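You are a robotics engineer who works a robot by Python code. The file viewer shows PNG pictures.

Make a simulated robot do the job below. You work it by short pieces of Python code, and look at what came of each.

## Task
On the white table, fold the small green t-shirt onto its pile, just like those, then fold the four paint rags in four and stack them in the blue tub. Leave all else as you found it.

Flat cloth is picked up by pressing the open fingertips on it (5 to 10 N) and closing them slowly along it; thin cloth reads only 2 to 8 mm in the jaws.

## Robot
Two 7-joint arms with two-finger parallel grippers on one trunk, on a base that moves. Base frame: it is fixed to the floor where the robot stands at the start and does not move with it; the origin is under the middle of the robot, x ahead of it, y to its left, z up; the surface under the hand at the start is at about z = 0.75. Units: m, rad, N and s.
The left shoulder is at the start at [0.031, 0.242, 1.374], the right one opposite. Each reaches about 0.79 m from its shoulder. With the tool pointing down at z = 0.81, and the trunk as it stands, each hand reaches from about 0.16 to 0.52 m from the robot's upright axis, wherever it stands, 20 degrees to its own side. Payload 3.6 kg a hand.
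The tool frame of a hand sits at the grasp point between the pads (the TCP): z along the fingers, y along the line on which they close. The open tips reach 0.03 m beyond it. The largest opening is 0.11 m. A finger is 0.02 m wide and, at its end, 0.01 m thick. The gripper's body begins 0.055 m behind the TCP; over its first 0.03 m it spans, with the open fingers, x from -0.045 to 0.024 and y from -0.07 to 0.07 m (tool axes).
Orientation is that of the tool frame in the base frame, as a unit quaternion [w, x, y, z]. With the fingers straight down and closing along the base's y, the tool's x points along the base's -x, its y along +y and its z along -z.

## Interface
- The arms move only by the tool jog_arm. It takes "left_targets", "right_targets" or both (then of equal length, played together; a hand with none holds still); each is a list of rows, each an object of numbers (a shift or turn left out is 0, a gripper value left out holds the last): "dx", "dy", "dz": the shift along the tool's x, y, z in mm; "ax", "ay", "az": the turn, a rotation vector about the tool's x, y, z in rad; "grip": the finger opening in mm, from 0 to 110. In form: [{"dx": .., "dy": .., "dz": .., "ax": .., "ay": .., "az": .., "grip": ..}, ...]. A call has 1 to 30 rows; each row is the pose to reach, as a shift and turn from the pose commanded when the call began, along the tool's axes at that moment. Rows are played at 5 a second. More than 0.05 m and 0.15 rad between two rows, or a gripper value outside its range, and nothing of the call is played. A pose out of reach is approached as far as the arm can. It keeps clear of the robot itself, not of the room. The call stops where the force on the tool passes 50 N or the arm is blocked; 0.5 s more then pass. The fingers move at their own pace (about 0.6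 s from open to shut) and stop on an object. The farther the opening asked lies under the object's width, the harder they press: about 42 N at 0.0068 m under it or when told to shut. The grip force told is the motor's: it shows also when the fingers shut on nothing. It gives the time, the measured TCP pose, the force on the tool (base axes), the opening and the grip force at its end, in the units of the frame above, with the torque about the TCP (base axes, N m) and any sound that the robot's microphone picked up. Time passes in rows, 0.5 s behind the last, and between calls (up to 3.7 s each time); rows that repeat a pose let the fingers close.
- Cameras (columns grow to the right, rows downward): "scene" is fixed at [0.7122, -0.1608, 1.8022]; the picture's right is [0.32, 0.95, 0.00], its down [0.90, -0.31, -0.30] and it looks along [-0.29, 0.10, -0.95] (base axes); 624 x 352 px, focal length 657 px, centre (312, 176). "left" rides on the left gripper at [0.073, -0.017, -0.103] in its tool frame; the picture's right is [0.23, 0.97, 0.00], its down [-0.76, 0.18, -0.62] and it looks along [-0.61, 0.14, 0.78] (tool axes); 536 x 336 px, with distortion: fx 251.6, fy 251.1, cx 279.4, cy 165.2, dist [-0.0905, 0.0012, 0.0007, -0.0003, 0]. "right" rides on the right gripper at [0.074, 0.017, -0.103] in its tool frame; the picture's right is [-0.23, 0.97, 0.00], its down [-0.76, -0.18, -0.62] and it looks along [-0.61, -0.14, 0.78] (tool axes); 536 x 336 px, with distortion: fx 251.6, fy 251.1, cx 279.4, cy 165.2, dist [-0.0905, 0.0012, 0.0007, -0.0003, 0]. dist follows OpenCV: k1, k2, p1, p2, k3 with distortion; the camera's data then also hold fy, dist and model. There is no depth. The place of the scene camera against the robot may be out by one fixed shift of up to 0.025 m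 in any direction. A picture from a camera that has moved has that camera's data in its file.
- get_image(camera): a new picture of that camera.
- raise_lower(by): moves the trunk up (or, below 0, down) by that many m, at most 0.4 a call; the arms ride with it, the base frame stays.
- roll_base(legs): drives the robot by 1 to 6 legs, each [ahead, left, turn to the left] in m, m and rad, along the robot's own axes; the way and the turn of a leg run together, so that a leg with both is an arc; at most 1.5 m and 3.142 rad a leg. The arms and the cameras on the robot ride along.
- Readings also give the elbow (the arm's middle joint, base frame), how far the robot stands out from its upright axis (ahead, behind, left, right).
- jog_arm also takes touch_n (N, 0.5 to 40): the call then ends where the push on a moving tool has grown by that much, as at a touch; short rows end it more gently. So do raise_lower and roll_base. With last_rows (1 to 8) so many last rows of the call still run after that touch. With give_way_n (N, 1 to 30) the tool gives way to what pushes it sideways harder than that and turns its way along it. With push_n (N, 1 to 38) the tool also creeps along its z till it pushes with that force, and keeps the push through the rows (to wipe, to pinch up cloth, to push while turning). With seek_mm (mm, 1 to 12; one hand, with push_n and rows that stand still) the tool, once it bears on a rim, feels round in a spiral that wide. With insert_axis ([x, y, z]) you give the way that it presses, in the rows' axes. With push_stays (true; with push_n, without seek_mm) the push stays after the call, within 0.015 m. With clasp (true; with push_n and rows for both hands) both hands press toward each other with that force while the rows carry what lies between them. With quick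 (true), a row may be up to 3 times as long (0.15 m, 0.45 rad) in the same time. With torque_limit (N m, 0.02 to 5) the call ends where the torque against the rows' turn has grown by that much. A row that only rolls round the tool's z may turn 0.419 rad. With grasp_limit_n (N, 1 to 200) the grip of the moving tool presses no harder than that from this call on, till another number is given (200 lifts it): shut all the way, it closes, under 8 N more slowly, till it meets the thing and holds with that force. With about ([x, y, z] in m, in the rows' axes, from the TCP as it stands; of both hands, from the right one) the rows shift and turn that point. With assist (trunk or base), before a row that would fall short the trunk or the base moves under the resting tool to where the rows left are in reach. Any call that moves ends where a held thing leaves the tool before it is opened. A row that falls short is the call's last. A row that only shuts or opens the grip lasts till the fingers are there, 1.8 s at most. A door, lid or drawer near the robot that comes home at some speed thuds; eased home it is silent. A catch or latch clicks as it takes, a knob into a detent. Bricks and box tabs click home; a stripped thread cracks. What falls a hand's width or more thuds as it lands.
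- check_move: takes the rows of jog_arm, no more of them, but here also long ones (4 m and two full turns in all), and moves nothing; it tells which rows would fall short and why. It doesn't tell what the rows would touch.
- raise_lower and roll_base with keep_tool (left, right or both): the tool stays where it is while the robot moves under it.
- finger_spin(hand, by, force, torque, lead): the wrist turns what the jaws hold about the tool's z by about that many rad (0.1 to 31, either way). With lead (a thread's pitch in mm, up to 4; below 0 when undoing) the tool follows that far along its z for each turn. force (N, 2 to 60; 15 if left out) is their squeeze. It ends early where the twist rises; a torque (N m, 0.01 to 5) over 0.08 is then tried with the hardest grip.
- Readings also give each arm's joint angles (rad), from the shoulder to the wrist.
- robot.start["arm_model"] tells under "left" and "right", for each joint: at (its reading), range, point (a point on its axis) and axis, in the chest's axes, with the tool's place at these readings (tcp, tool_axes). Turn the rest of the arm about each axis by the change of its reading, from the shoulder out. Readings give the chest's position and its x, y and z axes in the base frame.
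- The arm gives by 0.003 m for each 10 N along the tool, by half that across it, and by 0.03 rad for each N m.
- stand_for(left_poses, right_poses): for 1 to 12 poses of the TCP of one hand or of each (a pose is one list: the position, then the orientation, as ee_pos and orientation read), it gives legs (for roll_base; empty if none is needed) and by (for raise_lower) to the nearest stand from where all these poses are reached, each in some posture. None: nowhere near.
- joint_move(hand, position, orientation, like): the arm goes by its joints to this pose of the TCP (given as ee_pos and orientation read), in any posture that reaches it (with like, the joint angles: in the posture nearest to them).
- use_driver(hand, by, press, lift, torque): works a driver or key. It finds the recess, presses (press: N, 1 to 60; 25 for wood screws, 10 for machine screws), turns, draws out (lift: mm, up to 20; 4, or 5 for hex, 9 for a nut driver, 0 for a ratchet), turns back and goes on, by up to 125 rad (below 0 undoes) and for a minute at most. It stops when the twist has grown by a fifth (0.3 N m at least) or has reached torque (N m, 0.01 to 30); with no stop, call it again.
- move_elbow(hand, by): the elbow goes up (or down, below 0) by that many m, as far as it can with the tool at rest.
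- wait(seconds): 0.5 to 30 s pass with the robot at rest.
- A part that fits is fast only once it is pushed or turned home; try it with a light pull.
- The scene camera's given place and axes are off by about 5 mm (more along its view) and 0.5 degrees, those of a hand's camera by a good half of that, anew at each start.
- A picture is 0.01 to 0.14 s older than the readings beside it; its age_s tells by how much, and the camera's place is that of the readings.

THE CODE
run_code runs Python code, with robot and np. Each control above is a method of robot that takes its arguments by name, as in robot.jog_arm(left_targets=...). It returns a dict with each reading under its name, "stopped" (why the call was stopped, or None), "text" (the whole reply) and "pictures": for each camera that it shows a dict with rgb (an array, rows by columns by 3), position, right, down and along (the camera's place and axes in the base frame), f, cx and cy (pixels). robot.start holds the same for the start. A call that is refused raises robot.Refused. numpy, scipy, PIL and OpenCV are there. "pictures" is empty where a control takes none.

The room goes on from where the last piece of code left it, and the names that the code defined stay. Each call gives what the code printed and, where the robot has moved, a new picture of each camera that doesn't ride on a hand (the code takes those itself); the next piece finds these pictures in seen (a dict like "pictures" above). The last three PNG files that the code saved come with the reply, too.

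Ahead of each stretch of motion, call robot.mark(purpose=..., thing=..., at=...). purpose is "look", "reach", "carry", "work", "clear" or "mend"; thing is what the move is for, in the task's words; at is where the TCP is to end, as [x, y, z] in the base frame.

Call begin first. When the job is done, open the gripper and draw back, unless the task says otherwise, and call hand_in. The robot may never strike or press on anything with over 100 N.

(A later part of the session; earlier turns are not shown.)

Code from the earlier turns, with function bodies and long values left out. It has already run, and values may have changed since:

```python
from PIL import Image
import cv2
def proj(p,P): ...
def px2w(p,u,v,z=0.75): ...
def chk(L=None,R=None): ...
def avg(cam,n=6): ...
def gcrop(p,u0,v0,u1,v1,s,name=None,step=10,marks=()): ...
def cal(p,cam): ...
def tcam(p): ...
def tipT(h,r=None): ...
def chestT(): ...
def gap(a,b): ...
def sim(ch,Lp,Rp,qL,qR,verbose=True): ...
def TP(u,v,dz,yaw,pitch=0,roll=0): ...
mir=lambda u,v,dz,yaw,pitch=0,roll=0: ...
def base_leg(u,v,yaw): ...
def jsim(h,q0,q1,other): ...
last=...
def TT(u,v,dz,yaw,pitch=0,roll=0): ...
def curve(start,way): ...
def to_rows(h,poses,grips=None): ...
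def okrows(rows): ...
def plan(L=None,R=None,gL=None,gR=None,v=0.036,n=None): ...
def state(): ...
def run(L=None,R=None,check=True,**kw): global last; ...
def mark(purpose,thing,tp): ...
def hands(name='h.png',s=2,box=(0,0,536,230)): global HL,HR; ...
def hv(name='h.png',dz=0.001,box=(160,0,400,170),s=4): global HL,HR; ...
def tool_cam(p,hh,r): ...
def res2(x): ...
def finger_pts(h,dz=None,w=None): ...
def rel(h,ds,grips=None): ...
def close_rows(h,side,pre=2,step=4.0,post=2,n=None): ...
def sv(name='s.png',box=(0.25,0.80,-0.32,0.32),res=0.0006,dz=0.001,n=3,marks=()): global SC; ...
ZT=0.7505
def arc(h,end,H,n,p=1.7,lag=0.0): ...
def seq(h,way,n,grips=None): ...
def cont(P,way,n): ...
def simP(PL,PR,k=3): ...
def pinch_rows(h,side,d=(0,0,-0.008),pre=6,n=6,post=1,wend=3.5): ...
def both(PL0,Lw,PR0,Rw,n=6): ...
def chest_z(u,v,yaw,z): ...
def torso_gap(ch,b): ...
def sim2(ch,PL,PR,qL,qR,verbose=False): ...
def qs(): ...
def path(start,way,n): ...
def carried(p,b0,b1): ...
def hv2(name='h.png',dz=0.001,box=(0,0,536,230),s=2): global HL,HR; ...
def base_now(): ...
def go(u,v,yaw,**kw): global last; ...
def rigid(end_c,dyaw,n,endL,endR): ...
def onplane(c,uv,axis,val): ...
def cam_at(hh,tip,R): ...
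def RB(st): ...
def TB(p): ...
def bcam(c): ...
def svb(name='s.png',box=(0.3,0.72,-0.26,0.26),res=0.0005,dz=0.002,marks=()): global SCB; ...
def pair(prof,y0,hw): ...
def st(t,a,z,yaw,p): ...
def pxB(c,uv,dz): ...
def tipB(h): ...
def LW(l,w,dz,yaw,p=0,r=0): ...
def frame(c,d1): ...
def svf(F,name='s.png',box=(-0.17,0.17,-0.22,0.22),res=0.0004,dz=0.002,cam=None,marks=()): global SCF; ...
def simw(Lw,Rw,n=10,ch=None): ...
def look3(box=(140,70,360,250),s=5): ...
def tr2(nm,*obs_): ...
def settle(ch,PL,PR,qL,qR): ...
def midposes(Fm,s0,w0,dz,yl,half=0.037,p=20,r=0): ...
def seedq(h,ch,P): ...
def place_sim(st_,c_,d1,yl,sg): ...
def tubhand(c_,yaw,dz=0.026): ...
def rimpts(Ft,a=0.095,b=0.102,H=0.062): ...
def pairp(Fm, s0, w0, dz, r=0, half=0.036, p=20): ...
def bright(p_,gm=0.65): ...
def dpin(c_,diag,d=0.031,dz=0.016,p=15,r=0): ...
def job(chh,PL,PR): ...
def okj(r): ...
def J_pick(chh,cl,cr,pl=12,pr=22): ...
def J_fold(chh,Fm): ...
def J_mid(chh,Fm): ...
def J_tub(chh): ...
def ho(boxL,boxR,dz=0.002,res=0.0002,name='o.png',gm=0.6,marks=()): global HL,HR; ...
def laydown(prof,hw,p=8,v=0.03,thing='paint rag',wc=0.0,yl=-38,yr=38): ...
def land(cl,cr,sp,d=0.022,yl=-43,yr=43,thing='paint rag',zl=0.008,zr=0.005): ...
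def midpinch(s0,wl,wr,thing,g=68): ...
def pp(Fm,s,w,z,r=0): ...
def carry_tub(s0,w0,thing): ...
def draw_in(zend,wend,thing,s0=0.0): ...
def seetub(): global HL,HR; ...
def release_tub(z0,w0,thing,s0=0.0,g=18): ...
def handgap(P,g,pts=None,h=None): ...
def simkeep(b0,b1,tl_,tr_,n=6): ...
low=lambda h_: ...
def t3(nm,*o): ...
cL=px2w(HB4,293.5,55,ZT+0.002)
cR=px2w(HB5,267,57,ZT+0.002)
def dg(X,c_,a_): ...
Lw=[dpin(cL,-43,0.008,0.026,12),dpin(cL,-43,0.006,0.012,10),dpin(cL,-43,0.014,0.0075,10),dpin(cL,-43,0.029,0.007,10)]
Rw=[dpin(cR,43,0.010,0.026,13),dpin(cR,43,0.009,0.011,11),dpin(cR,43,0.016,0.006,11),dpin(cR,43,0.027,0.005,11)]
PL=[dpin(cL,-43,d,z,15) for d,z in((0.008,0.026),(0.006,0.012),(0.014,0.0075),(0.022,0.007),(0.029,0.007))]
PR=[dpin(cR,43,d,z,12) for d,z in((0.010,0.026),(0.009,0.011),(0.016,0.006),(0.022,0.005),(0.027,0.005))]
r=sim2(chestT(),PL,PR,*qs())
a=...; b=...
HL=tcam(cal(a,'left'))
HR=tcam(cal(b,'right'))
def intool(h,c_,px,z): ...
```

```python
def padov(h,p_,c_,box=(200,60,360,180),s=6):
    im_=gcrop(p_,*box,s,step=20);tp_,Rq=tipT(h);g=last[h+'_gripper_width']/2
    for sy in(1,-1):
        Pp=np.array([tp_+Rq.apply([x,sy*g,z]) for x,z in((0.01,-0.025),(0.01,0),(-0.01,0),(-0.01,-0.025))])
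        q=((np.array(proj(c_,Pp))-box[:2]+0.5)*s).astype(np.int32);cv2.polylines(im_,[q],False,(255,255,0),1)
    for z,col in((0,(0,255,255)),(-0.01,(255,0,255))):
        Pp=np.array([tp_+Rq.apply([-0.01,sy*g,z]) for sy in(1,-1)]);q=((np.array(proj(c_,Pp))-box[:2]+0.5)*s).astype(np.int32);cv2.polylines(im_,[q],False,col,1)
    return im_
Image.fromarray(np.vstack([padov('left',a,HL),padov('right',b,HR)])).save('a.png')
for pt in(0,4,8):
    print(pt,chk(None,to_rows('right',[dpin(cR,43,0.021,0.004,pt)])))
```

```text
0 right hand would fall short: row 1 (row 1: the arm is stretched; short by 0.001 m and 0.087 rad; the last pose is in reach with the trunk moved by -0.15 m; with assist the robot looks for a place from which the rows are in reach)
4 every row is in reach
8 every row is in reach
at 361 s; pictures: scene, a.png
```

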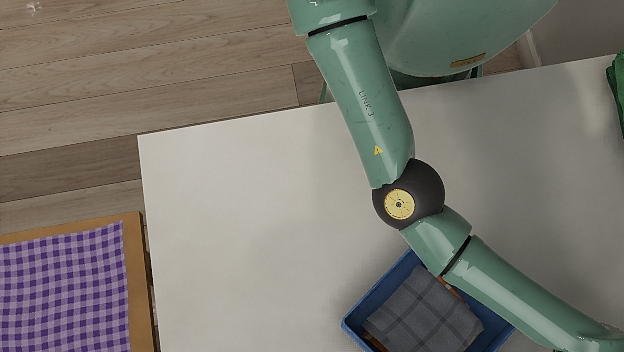

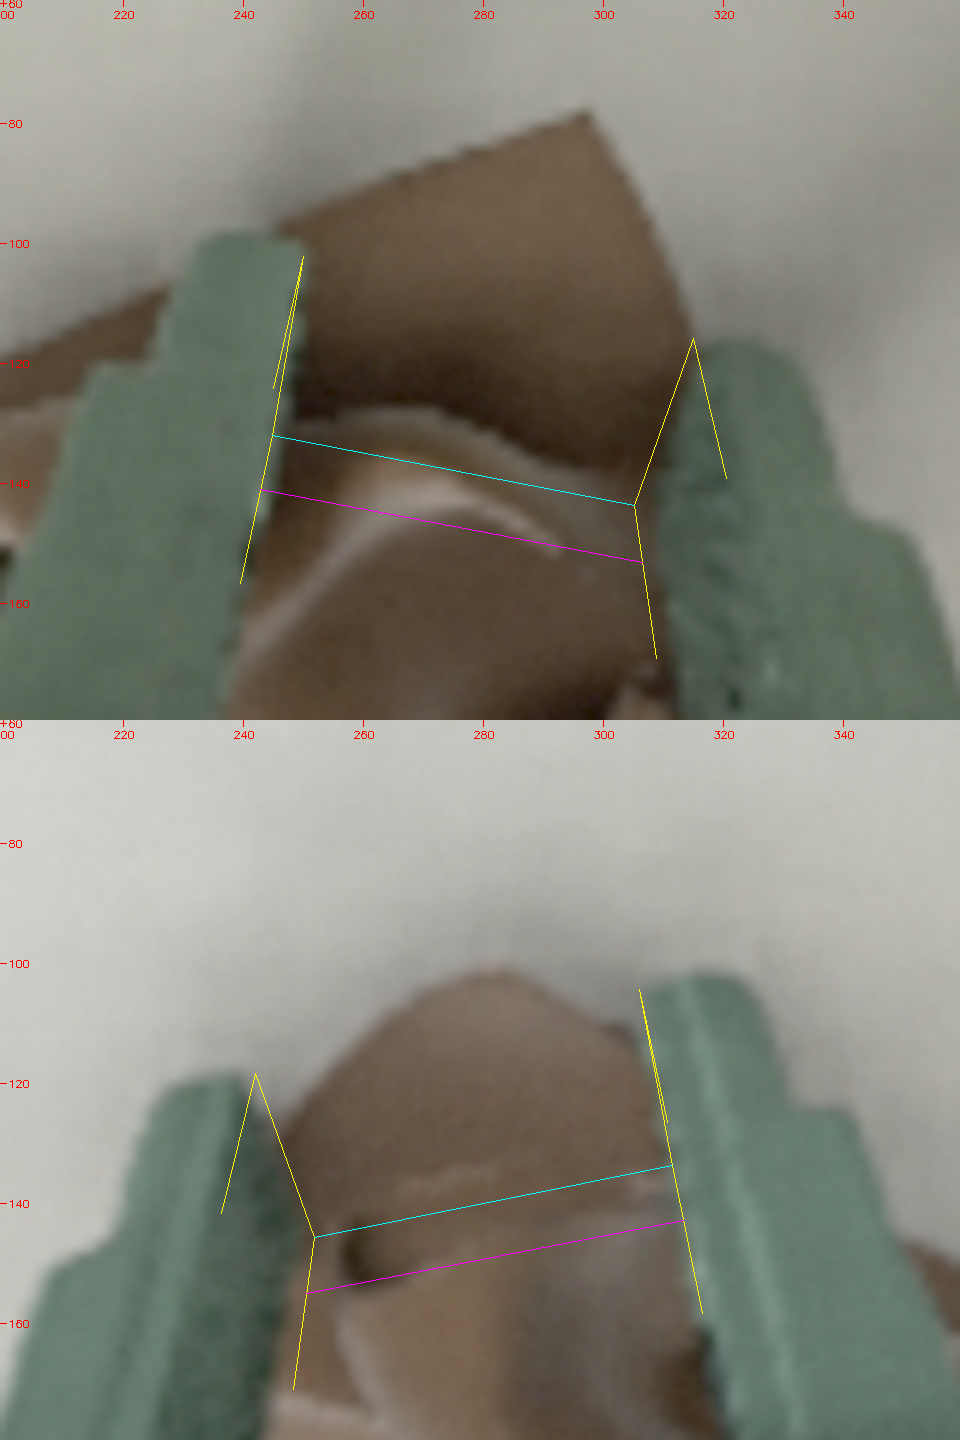

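```python
def pinch_to(h,Pend,pre=4,n=8):
    w0=last[h+'_gripper_width']*1000
    P_=path(tipT(h),[Pend],2)+[Pend]*(pre-2);G=[None]*pre
    for i in range(n): P_.append(Pend);G.append(max(0.0,w0*(1-(i+1)/n)))
    return to_rows(h,P_+[Pend],G+[0.0])
cR2=np.array(cR[:2])+0.002*np.array([-np.sin(np.radians(43)),np.cos(np.radians(43))])
run(pinch_to('left',dpin(cL,-43,0.025,0.006,15),5),pinch_to('right',dpin(cR2,43,0.022,0.003,7),5),push_n=8)
a=bright(avg('left',6),0.55);b=bright(avg('right',6),0.55)
Image.fromarray(np.vstack([gcrop(a,170,50,390,180,4,step=20),gcrop(b,170,50,390,180,4,step=20)])).save('a.png')
```

```text
t=369.4 stop None []
  left tip [0.7877 0.4483 0.7514] dz 0.0009 F [ 0.7 -1.2  7. ] w 4.2 q [ 1.53  0.09 -1.57  0.57  1.92 -1.29 -0.05] elb [0.48 0.56 1.03]
  right tip [0.7714 0.3175 0.7503] dz -0.0002 F [-1.   0.9  8.8] w 2.6 q [ 1.4  -0.13 -1.04  0.48  1.39 -1.62  0.38] elb [0.51 0.15 1.01]
at 369 s; pictures: scene, a.png
```

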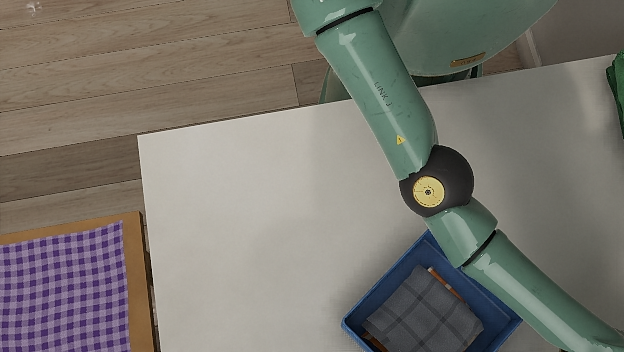

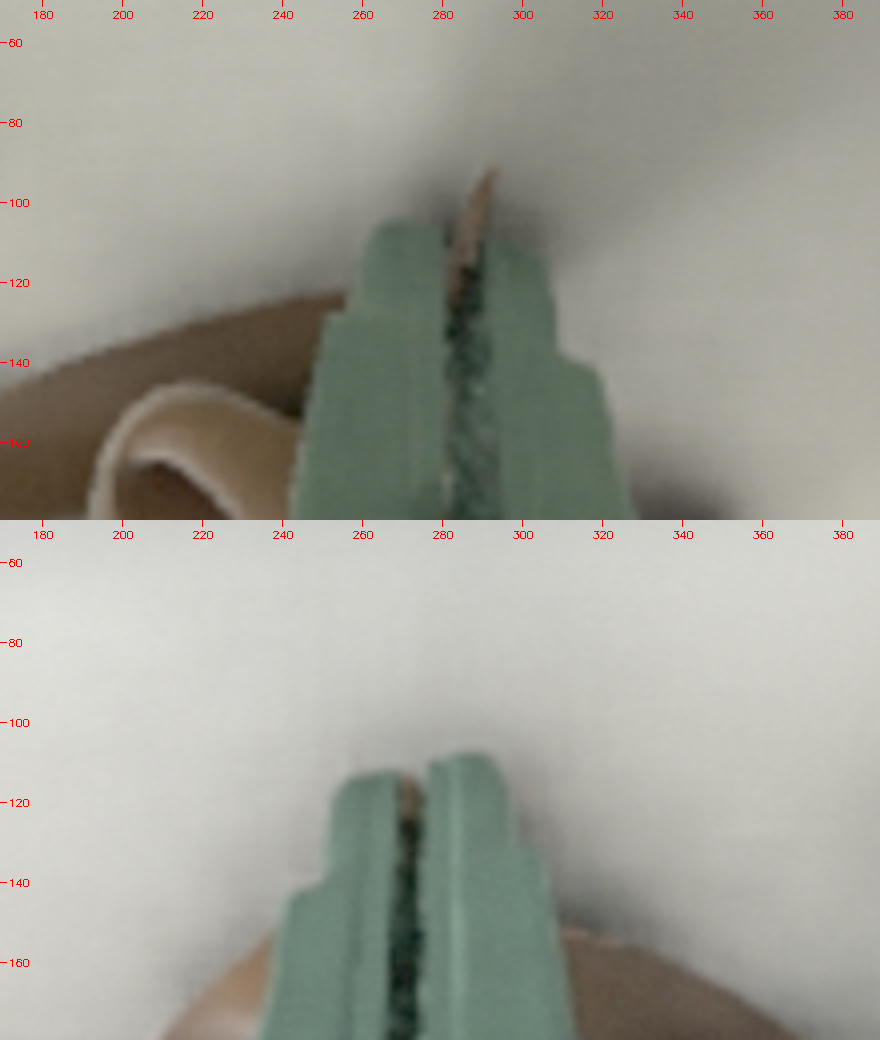

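```python
Lw=[TT(0.76,0.462,0.08,-42,18),TT(0.715,0.465,0.20,-40,18),TT(0.665,0.43,0.325,-36,16)]
Rw=[TT(0.745,0.312,0.08,42,14),TT(0.705,0.30,0.20,40,18),TT(0.66,0.255,0.325,38,16)]
r=simw(Lw,Rw,12);print(r)
if r[0]['vmax']<0.738 and r[0]['e']<0.002:
    mark('work','brown paint rag',Lw[-1])
    run(*plan(Lw,Rw,v=0.034))
    a=bright(avg('left',6),0.6);b=bright(avg('right',6),0.7);HL=tcam(cal(a,'left'));HR=tcam(cal(b,'right'))
    Image.fromarray(np.vstack([gcrop(a,0,0,536,210,2,step=50),gcrop(b,0,0,536,210,2,step=50)])).save('h.png')
```

```text
({'e': 0.0, 'gap': 0.039, 'vmax': 0.755, 'tg': 0.111, 'zmin': 0.93, 'lim': 0.376, 'umax': 0.822}, [0.137, 0.143, 0.149, 0.153, 0.157, 0.161, 0.165, 0.17, 0.172, 0.173, 0.174, 0.175])
at 369 s; pictures: none, as the robot has not moved
```

```python
def look2(gm=(0.6,0.7),box=(0,0,536,210)):
    global HL,HR,a,b
    a=bright(avg('left',5),gm[0]);b=bright(avg('right',5),gm[1]);HL=tcam(cal(a,'left'));HR=tcam(cal(b,'right'))
    Image.fromarray(np.vstack([gcrop(a,*box,2,step=50),gcrop(b,*box,2,step=50)])).save('h.png')
Lw=[TT(0.772,0.46,0.08,-42,17),TT(0.745,0.452,0.20,-38,16),TT(0.705,0.405,0.325,-32,15)]
Rw=[TT(0.755,0.312,0.08,42,14),TT(0.73,0.29,0.20,40,18),TT(0.69,0.232,0.325,38,16)]
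r=simw(Lw,Rw,12);print(r)
if r[0]['vmax']<0.738 and r[0]['e']<0.002:
    mark('work','brown paint rag',Lw[-1])
    run(*plan(Lw,Rw,v=0.034));look2()
```

```text
({'e': 0.0, 'gap': 0.039, 'vmax': 0.714, 'tg': 0.11, 'zmin': 0.93, 'lim': 0.368, 'umax': 0.825}, [0.136, 0.142, 0.148, 0.151, 0.155, 0.159, 0.164, 0.167, 0.17, 0.172, 0.173, 0.174])
t=372.0 stop None []
  left tip [0.7046 0.4009 1.0723] dz 0.3218 F [ 0.4 -8.6  1. ] w 3.8 q [ 2.17  0.31 -1.61  1.26  2.39 -1.81  0.86] elb [0.45 0.63 1.23]
  right tip [0.6899 0.2337 1.0703] dz 0.3198 F [ 0.7  9.  -1.3] w 2.6 q [ 1.83  0.46 -1.07  1.56  2.32 -2.33  1.37] elb [ 0.53 -0.03  1.14]
at 372 s; pictures: scene, h.png
```

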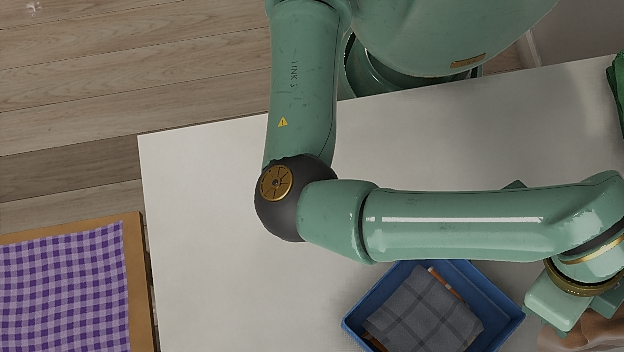

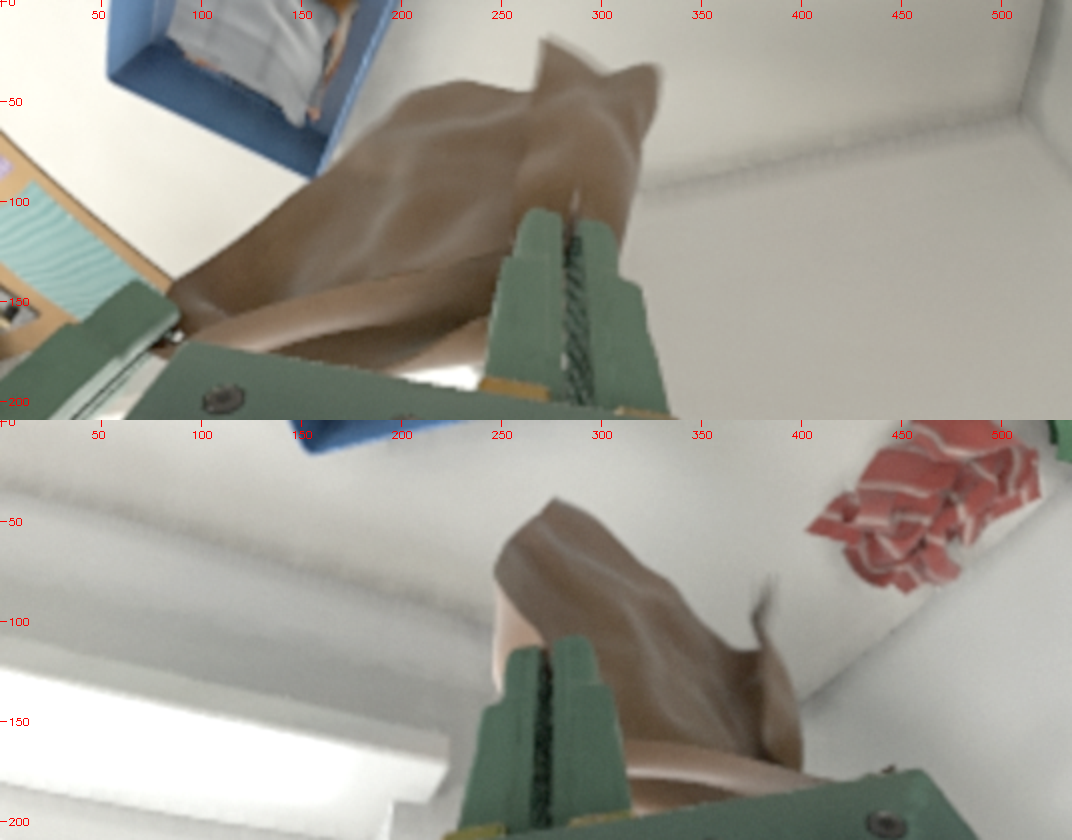

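```python
a=bright(avg('left',10),0.75);b=bright(avg('right',10),0.8)
Image.fromarray(gcrop(a,60,0,350,210,4,step=20)).save('a.png');Image.fromarray(gcrop(b,220,20,480,210,4,step=20)).save('b.png')
Image.fromarray(gcrop(bright(avg('scene',6)),500,260,624,352,8,step=20)).save('s.png')
```

```text
at 375 s; pictures: a.png, b.png, s.png
```

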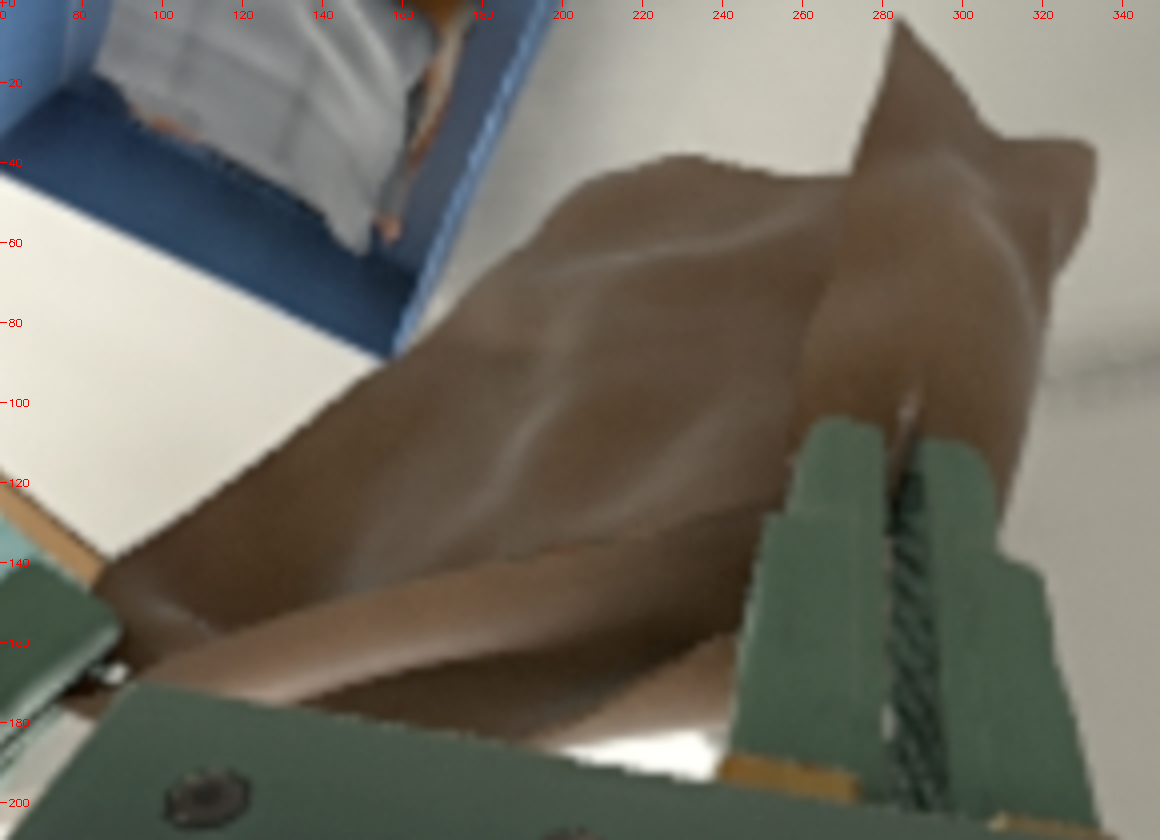

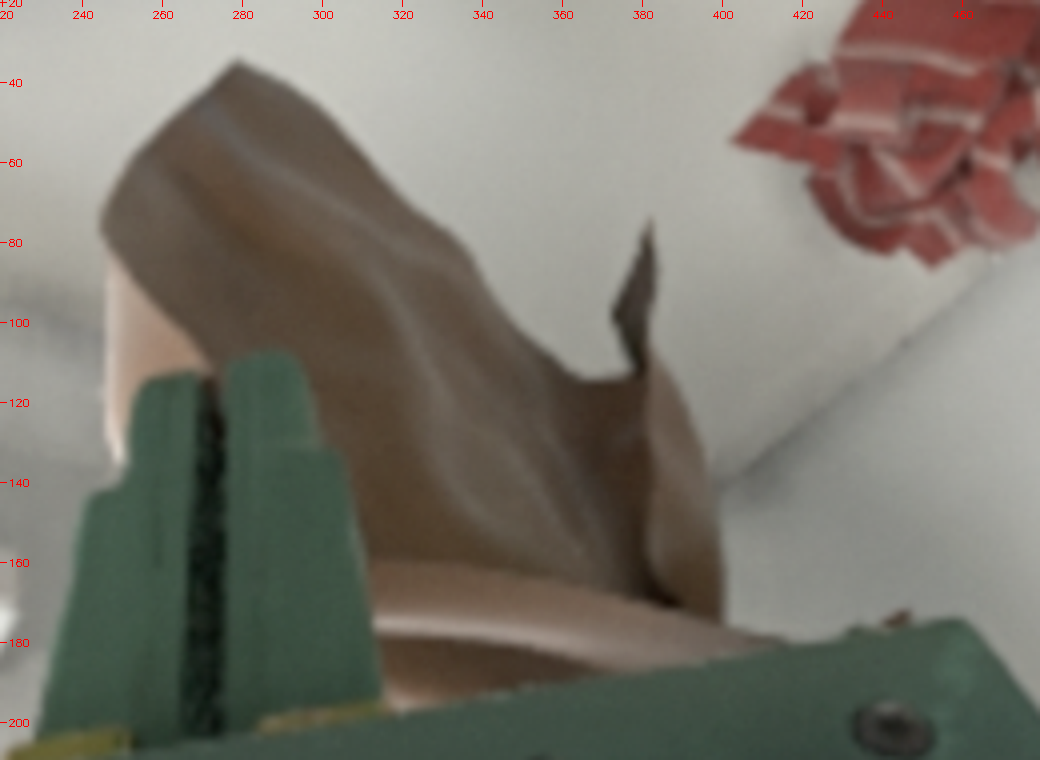

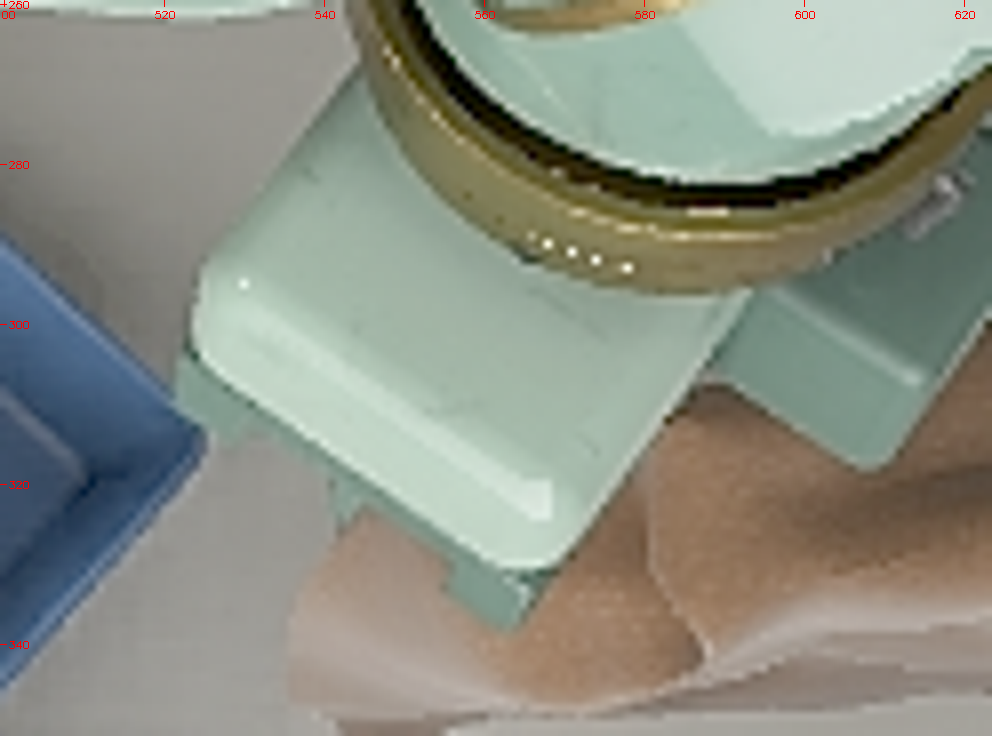

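```python
HL=tcam(cal(a,'left'));HR=tcam(cal(b,'right'))
t3('LB',(HL,284,4),(HR,381,75));t3('RB',(HL,205,45),(HR,279,35));t3('RB',(HL,230,38),(HR,279,35));t3('RB',(HL,190,62),(HR,279,35))
t3('Lb2',(HL,332,36),(HR,366,114));t3('Rtop',(HL,84,143),(HR,245,76))
```

```text
LB [0.6971 0.3977] dz 0.1581 [0.0017 0.0017]
RB [0.7269 0.2698] dz 0.1065 [0.0008 0.0008]
RB [0.7495 0.2849] dz 0.0525 [0.0006 0.0006]
RB [0.7191 0.26  ] dz 0.1439 [0.0063 0.0063]
Lb2 [0.7582 0.435 ] dz 0.1457 [0.009 0.009]
Rtop [0.6907 0.2109] dz 0.2924 [0.0071 0.0071]
at 375 s; pictures: none, as the robot has not moved
```

```python
F=frame((0.505,-0.045),25)
b0=base_now();S3=(0.075,0.19,-20,b0[3])
el_=F(-0.11,0.082,0.335,-35,8);er_=F(-0.11,-0.08,0.32,35,8)
pl=carried(el_,S3,b0);pr=carried(er_,S3,b0);print(pl[0],pr[0])
Lw=[TT(0.62,0.335,0.345,-15,12),pl];Rw=[TT(0.645,0.176,0.345,55,12),pr]
r=simw(Lw,Rw,12);print(r)
if r[0]['e']<0.002 and r[0]['tg']>0.01 and r[0]['vmax']<0.738:
    mark('carry','brown paint rag',el_)
    run(*plan(Lw,Rw,v=0.036));go(*S3[:3]);look2();Image.fromarray(gcrop(bright(avg('scene',3),0.8),120,40,400,260,4,step=25)).save('a.png')
```

```text
[0.46078276 0.22634271 1.0855    ] [0.58820969 0.12631083 1.0705    ]
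({'e': 0.0, 'gap': 0.039, 'vmax': 0.685, 'tg': 0.069, 'zmin': 1.053, 'lim': 0.152, 'umax': 0.724}, [0.168, 0.168, 0.168, 0.165, 0.161, 0.157, 0.154, 0.153, 0.154, 0.156, 0.159, 0.163])
t=377.0 stop None []
  left tip [0.4623 0.2285 1.0838] dz 0.3333 F [ 0.4  0.1 -0.6] w 3.5 q [ 2.59 -0.07 -1.66  1.67  2.76 -1.71  2.36] elb [0.4  0.5  1.33]
  right tip [0.5882 0.1242 1.0725] dz 0.3220 F [0.3 0.  0. ] w 2.6 q [ 2.    0.85 -1.25  1.89  2.78 -2.34  0.61] elb [ 0.47 -0.14  1.17]
leg [-0.018 -0.091 -0.469] stop None base [  0.075   0.192 -20.462   1.118]
  left tip [ 0.372  -0.0153  1.0842] dz 0.3337 F [ 0.   0.  -0.6] w 3.5 q [ 2.59 -0.07 -1.66  1.67  2.76 -1.72  2.35] elb [0.44 0.26 1.33]
  right tip [ 0.4368 -0.1651  1.0726] dz 0.3221 F [-0.2 -0.1 -0.2] w 2.6 q [ 2.    0.86 -1.24  1.88  2.78 -2.34  0.6 ] elb [ 0.21 -0.35  1.17]
at 380 s; pictures: scene, h.png, a.png
```

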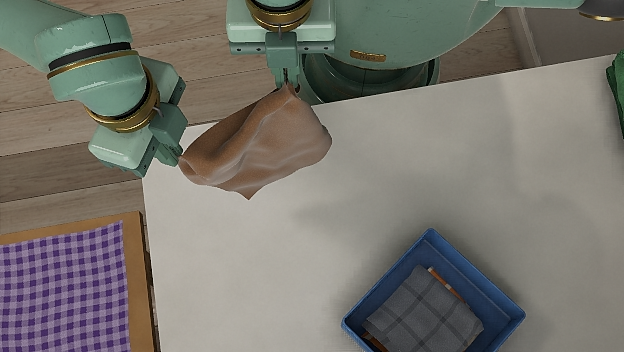

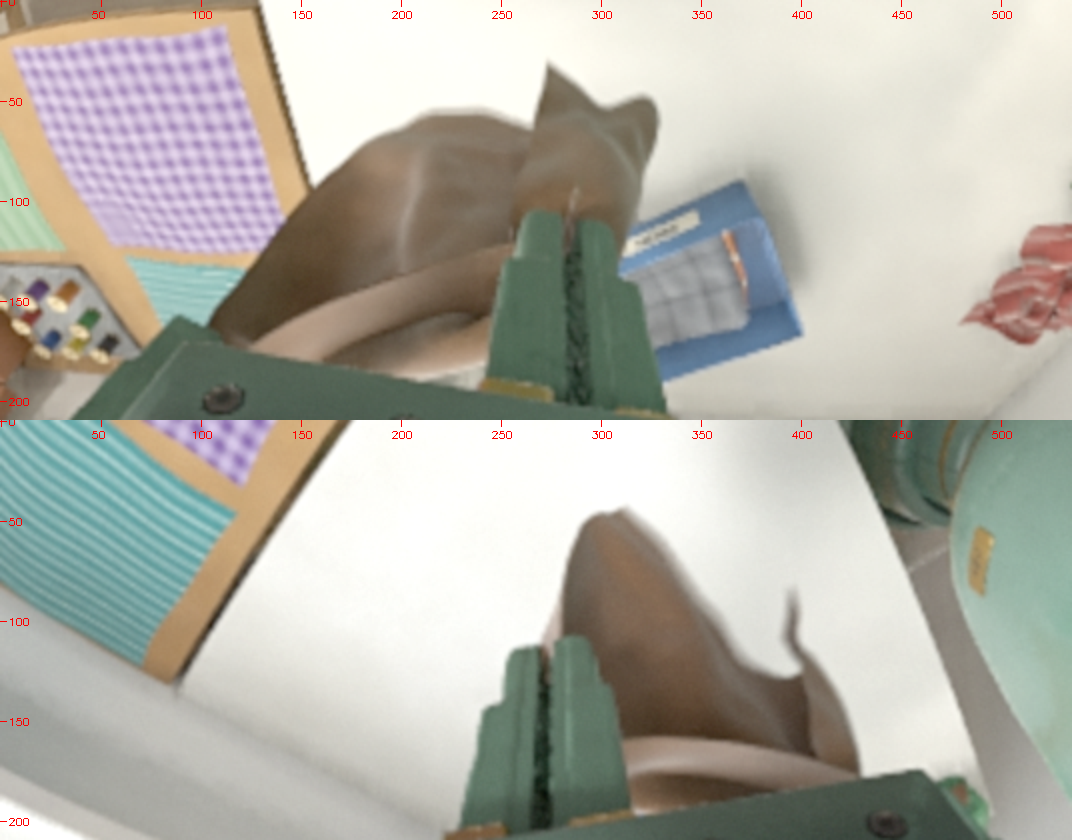

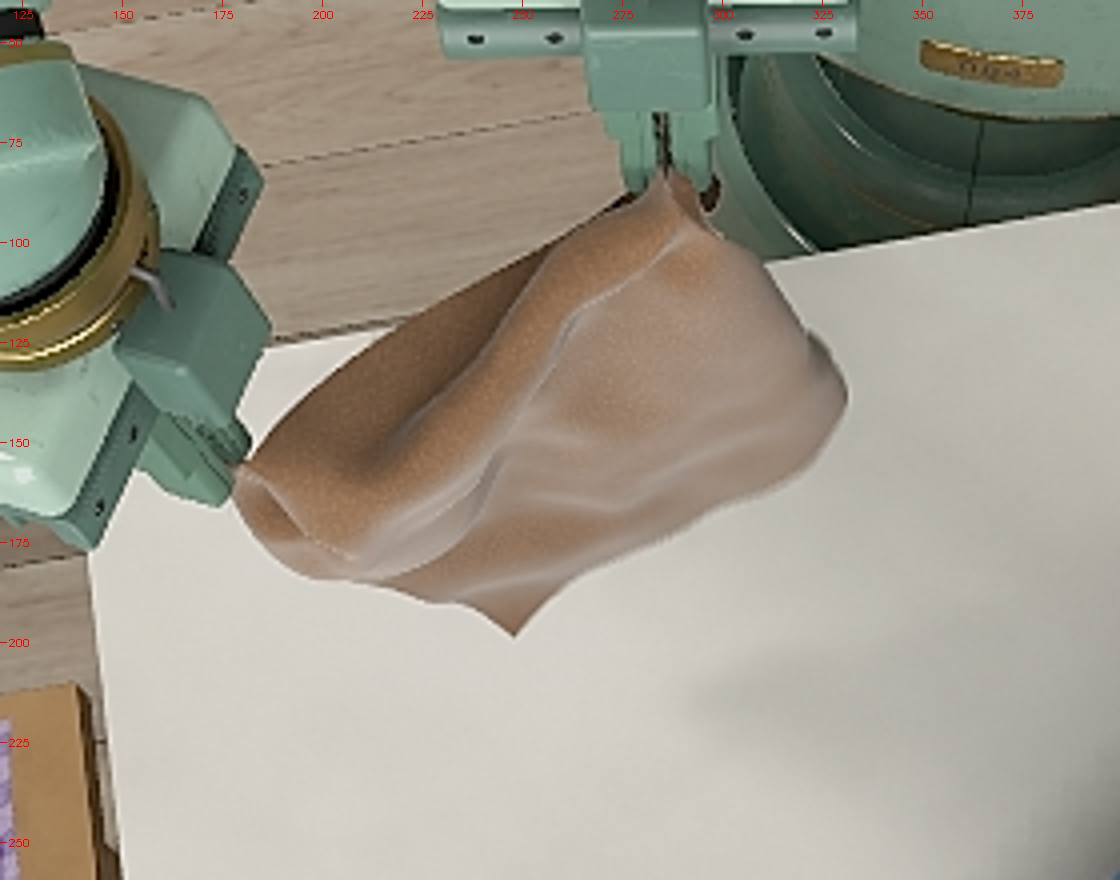

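```python
ps=avg('scene',3);SS=tcam(cal(ps,'scene'));look2((0.8,0.8),(150,0,450,170))
Image.fromarray(np.vstack([gcrop(a,150,10,450,150,3,step=20),gcrop(b,150,10,450,150,3,step=20)])).save('h.png')
Image.fromarray(gcrop(bright(ps,0.8),160,70,360,220,5,step=20)).save('a.png')
```

```text
at 382 s; pictures: h.png, a.png
```

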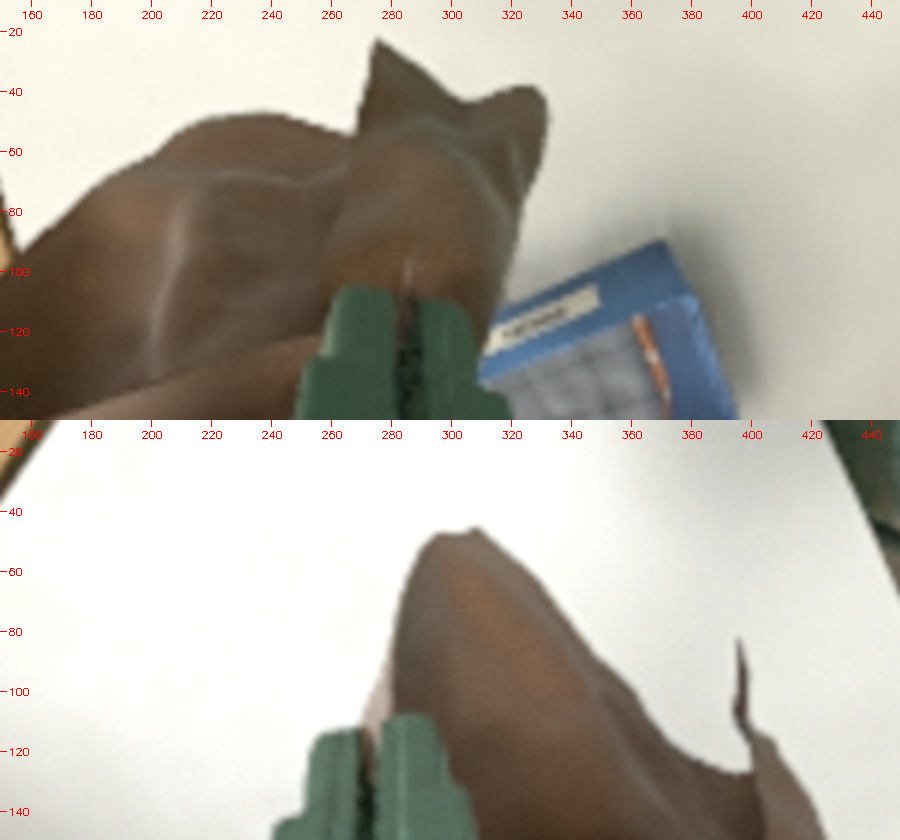

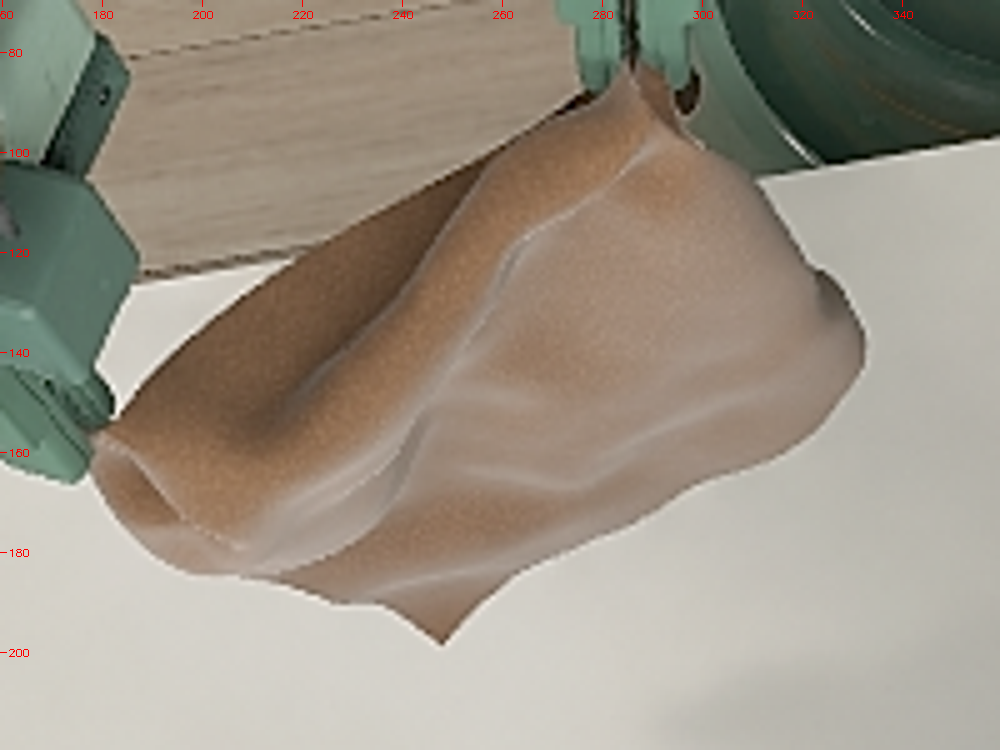

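```python
tr2('RB',(SS,248,198.5),(HR,308,45));tr2('RB',(SS,248,198.5),(HR,308,45),(HL,215,50));tr2('LB',(HL,275,23),(HR,395,83));tr2('bulge',(HL,331,42),(SS,333,140));print(F.inv(tipT('left')[0]),F.inv(tipT('right')[0]))
```

```text
RB F [-0.0902 -0.0163] dz 0.0738 T [ 0.43  -0.098] res [0.0002 0.0002]
RB F [-0.0925 -0.0218] dz 0.0878 T [ 0.43  -0.104] res [0.0077 0.0022 0.0076]
LB F [-0.1167  0.0785] dz 0.167 T [ 0.366 -0.023] res [0.001 0.001]
bulge F [-0.0699  0.1291] dz 0.1488 T [0.387 0.042] res [0. 0.]
[-0.1080326   0.08312016] [-0.11261874 -0.08004384]
at 382 s; pictures: none, as the robot has not moved
```

```python
Lw=[F(s,0.08,z,-35,8) for s,z in[(-0.128,0.26),(-0.122,0.205),(-0.07,0.183),(0.0,0.135),(0.05,0.085),(0.075,0.045)]]
Rw=[F(s,-0.072,z,35,8) for s,z in[(-0.128,0.305),(-0.122,0.25),(-0.07,0.228),(0.0,0.18),(0.065,0.118),(0.11,0.055)]]
r=simw(Lw,Rw,16);print(r,min(handgap(p_,25) for p_ in Lw+Rw))
if r[0]['e']<0.002 and r[0]['tg']>0.005:
    mark('mend','brown paint rag',Lw[-1])
    run(*plan(Lw,Rw,v=0.028));look2((0.7,0.7));svf(F,cam=tcam(cal(bright(avg('scene',3),0.7),'scene')),box=(-0.2,0.15,-0.2,0.22))
```

```text
({'e': 0.0, 'gap': 0.034, 'vmax': 0.443, 'tg': 0.034, 'zmin': 0.963, 'lim': 0.172, 'umax': 0.697}, [0.157, 0.153, 0.152, 0.152, 0.154, 0.162, 0.161, 0.159, 0.158, 0.157, 0.157, 0.156, 0.156, 0.156, 0.156, 0.156]) 0.026
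t=385.7 stop None []
  left tip [0.539  0.0597 0.7949] dz 0.0444 F [0.4 0.1 0. ] w 3.5 q [ 1.97  0.2  -2.12  1.78  1.85 -1.24  2.12] elb [0.55 0.31 1.16]
  right tip [ 0.6349 -0.0627  0.8058] dz 0.0553 F [ 0.   0.  -0.1] w 2.6 q [ 1.4   0.16 -1.16  1.08  1.76 -1.89  0.02] elb [ 0.35 -0.19  1.01]
at 386 s; pictures: scene, h.png, s.png
```

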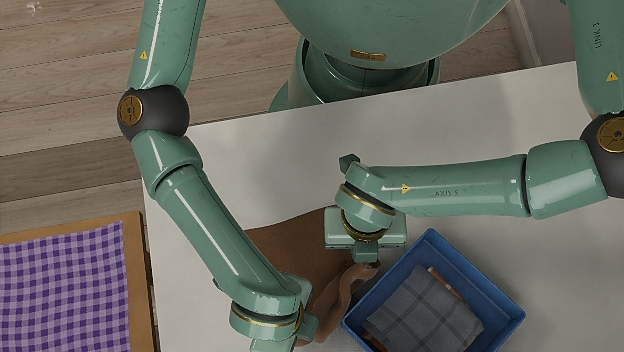

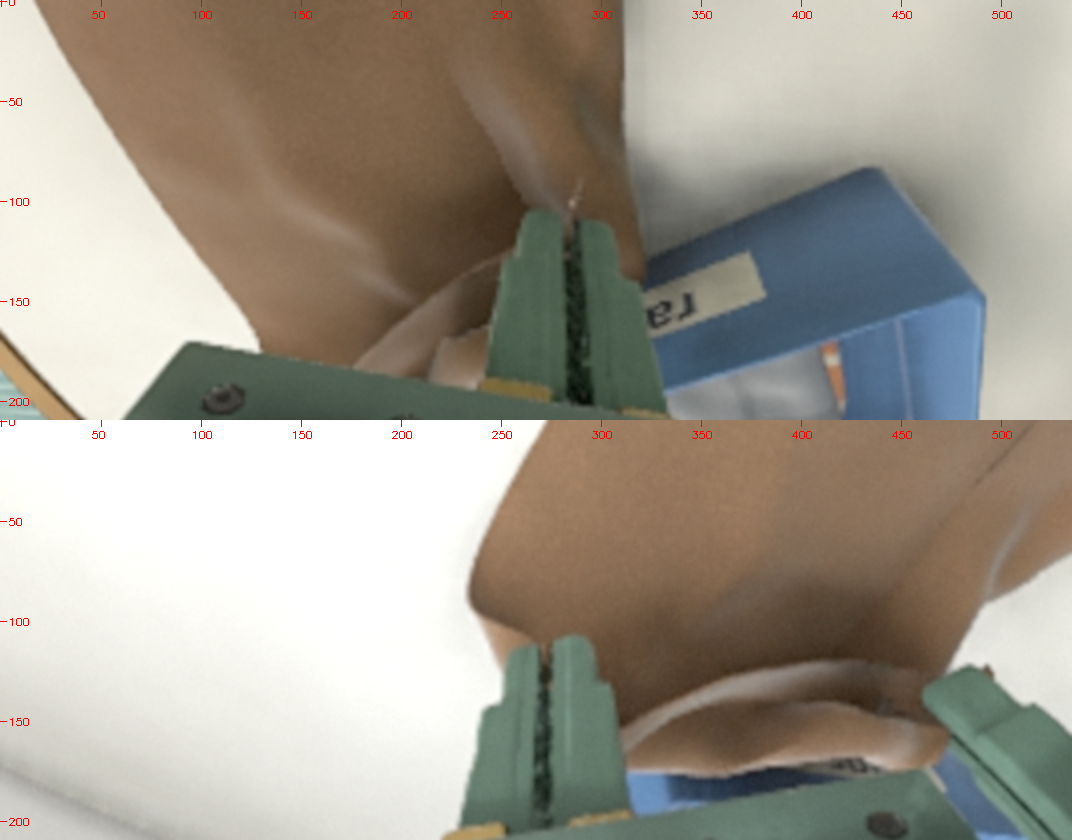

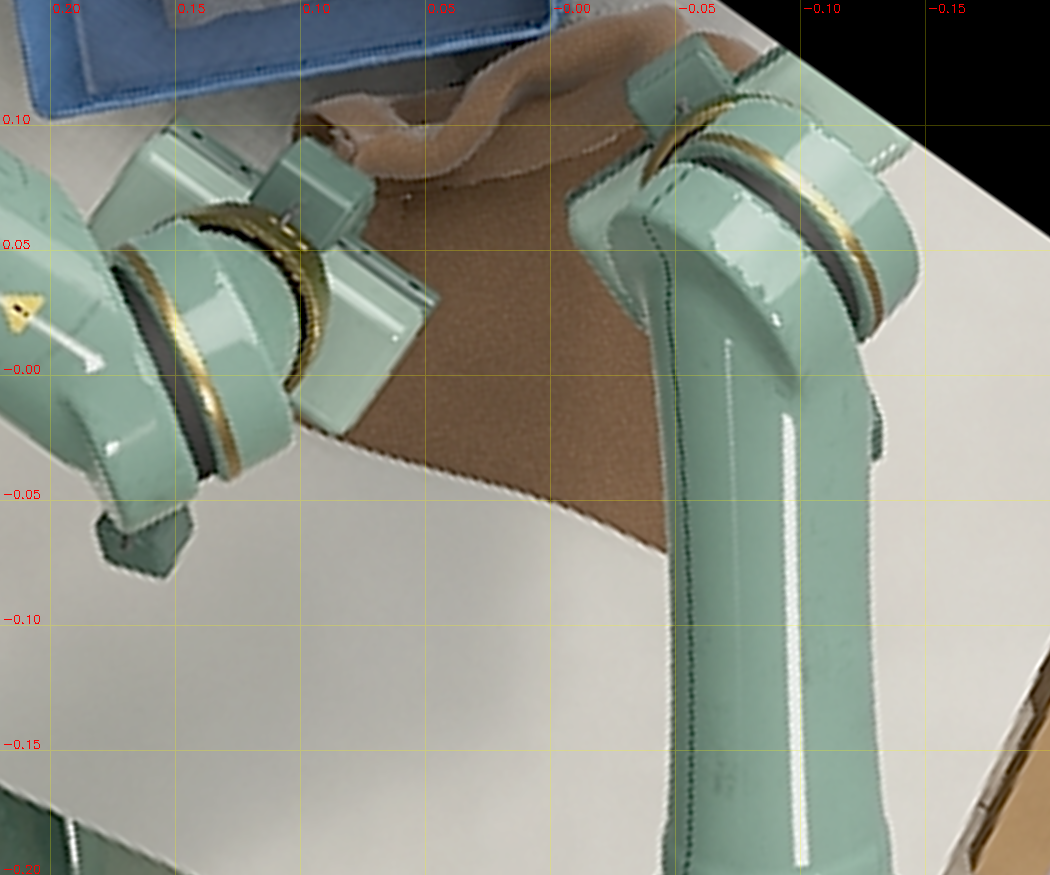

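```python
tl_,tr_=tipT('left'),tipT('right')
up=lambda h_,d:(h_[0]+np.array(d),h_[1])
hl=F(-0.03,0.135,0.10,-55,15);hr=F(-0.10,-0.095,0.10,25,15)
PL,PR=both([tl_,tl_,up(tl_,(0,0,0.012))],[up(tl_,(-0.012,0,0.05)),hl],[tr_,tr_,up(tr_,(0,0,0.012))],[up(tr_,(-0.015,-0.005,0.045)),hr],8)
r=sim2(chestT(),PL,PR,*qs())[0];print(len(PL),r)
G=[18,28,30]+[38]*(len(PL)-3)
mark('reach','brown paint rag',hl)
run(to_rows('left',PL,G),to_rows('right',PR,G));hv2(dz=0.002,box=(60,0,476,200));svf(F,cam=tcam(cal(bright(avg('scene',3),0.7),'scene')),box=(-0.16,0.18,-0.2,0.22))
```

```text
11 {'e': 0.0, 'gap': 0.038, 'vmax': 0.444, 'tg': 0.05, 'zmin': 0.948, 'lim': 0.289, 'umax': 0.697}
t=388.8 stop None []
  left tip [0.4212 0.0654 0.8508] dz 0.1003 F [ 0.5  0.1 -0.1] w 37.4 q [ 2.17  0.08 -2.05  2.24  1.7  -1.3   2.38] elb [0.53 0.28 1.22]
  right tip [ 0.4547 -0.1734  0.851 ] dz 0.1005 F [-0.1 -0.   0.1] w 37.4 q [ 1.2   0.94 -1.01  2.03  1.94 -1.84  0.32] elb [ 0.17 -0.35  1.01]
at 389 s; pictures: scene, h.png, s.png
```

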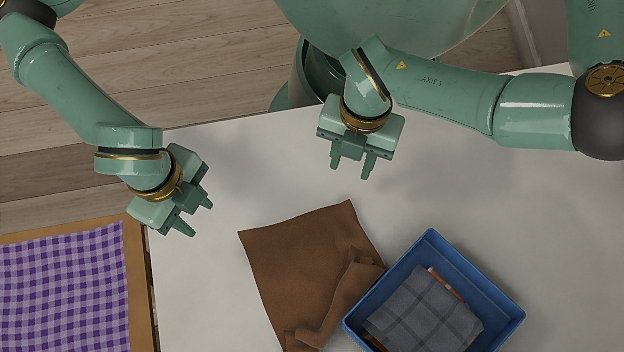

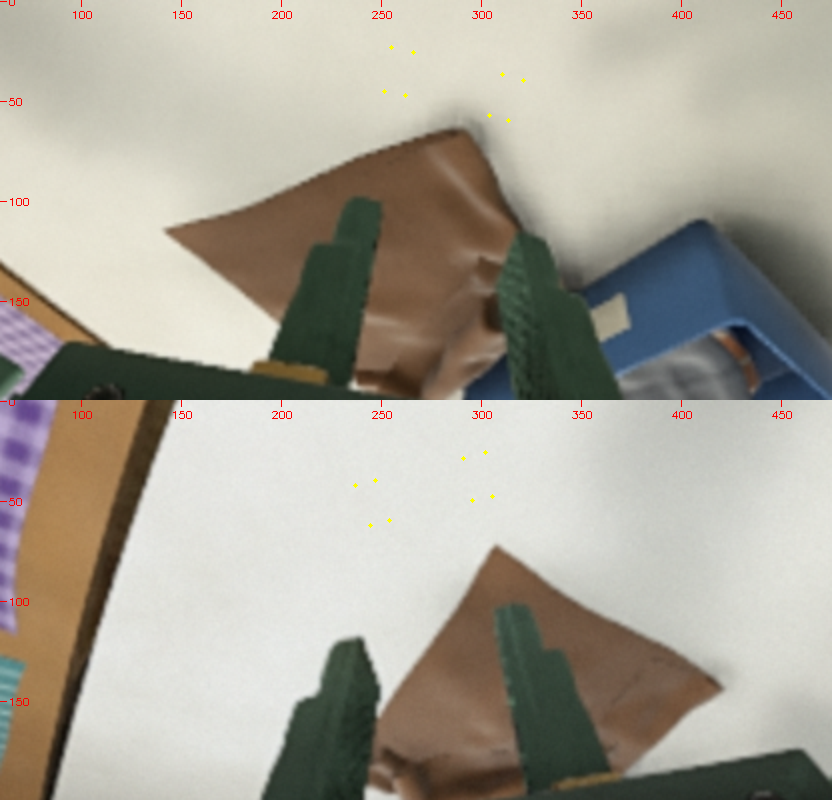

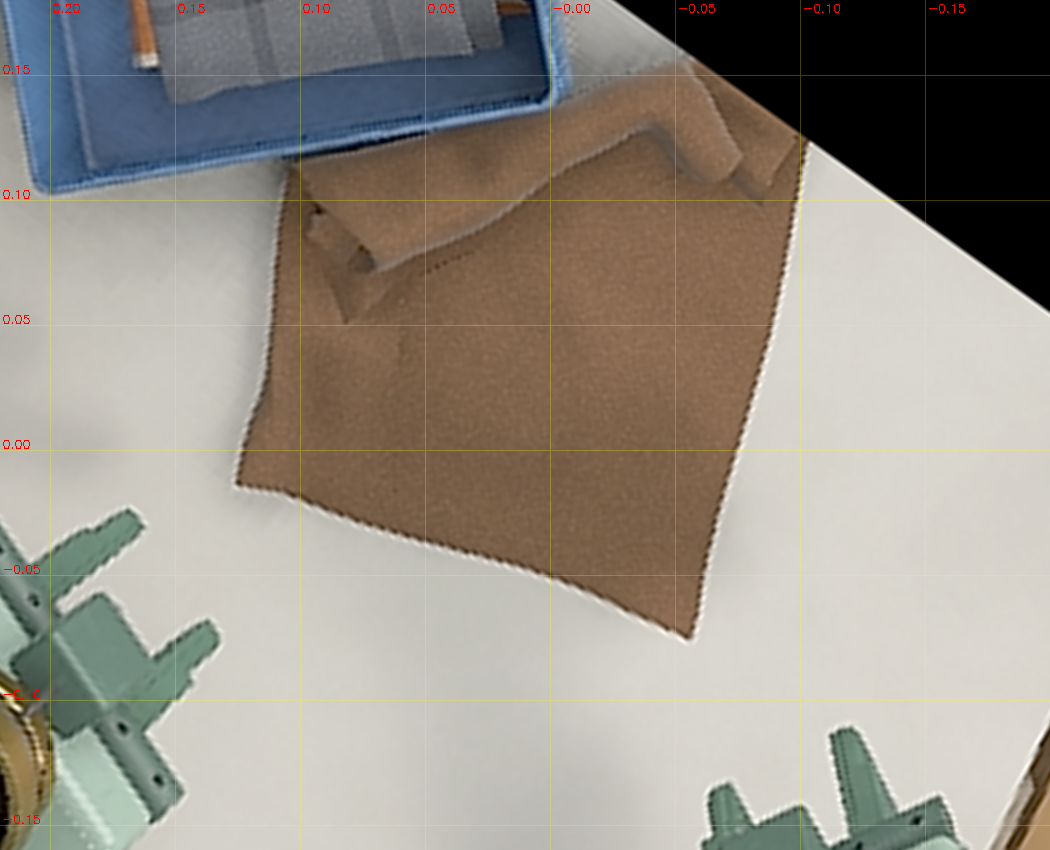

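```python
def stretch(p_,box,s,lo=2,hi=98):
    x0,y0,x1,y1=box;g=p_['rgb'].astype(float);m=g[y0:y1,x0:x1];sel=m[(m[...,0]-m[...,2])>15]
    l,h_=np.percentile(sel.mean(1),[lo,hi]);q=dict(p_);q['rgb']=np.clip((g-l*0.75)/(h_*1.25-l*0.75)*255,0,255).astype(np.uint8);return gcrop(q,*box,s,step=20)
ps=avg('scene',16);a=avg('left',12);b=avg('right',12)
Image.fromarray(stretch(ps,(285,185,405,305),9)).save('s.png')
Image.fromarray(stretch(a,(220,50,340,175),8)).save('a.png');Image.fromarray(stretch(b,(320,100,440,195),9)).save('b.png')
```

```text
at 389 s; pictures: s.png, a.png, b.png
```

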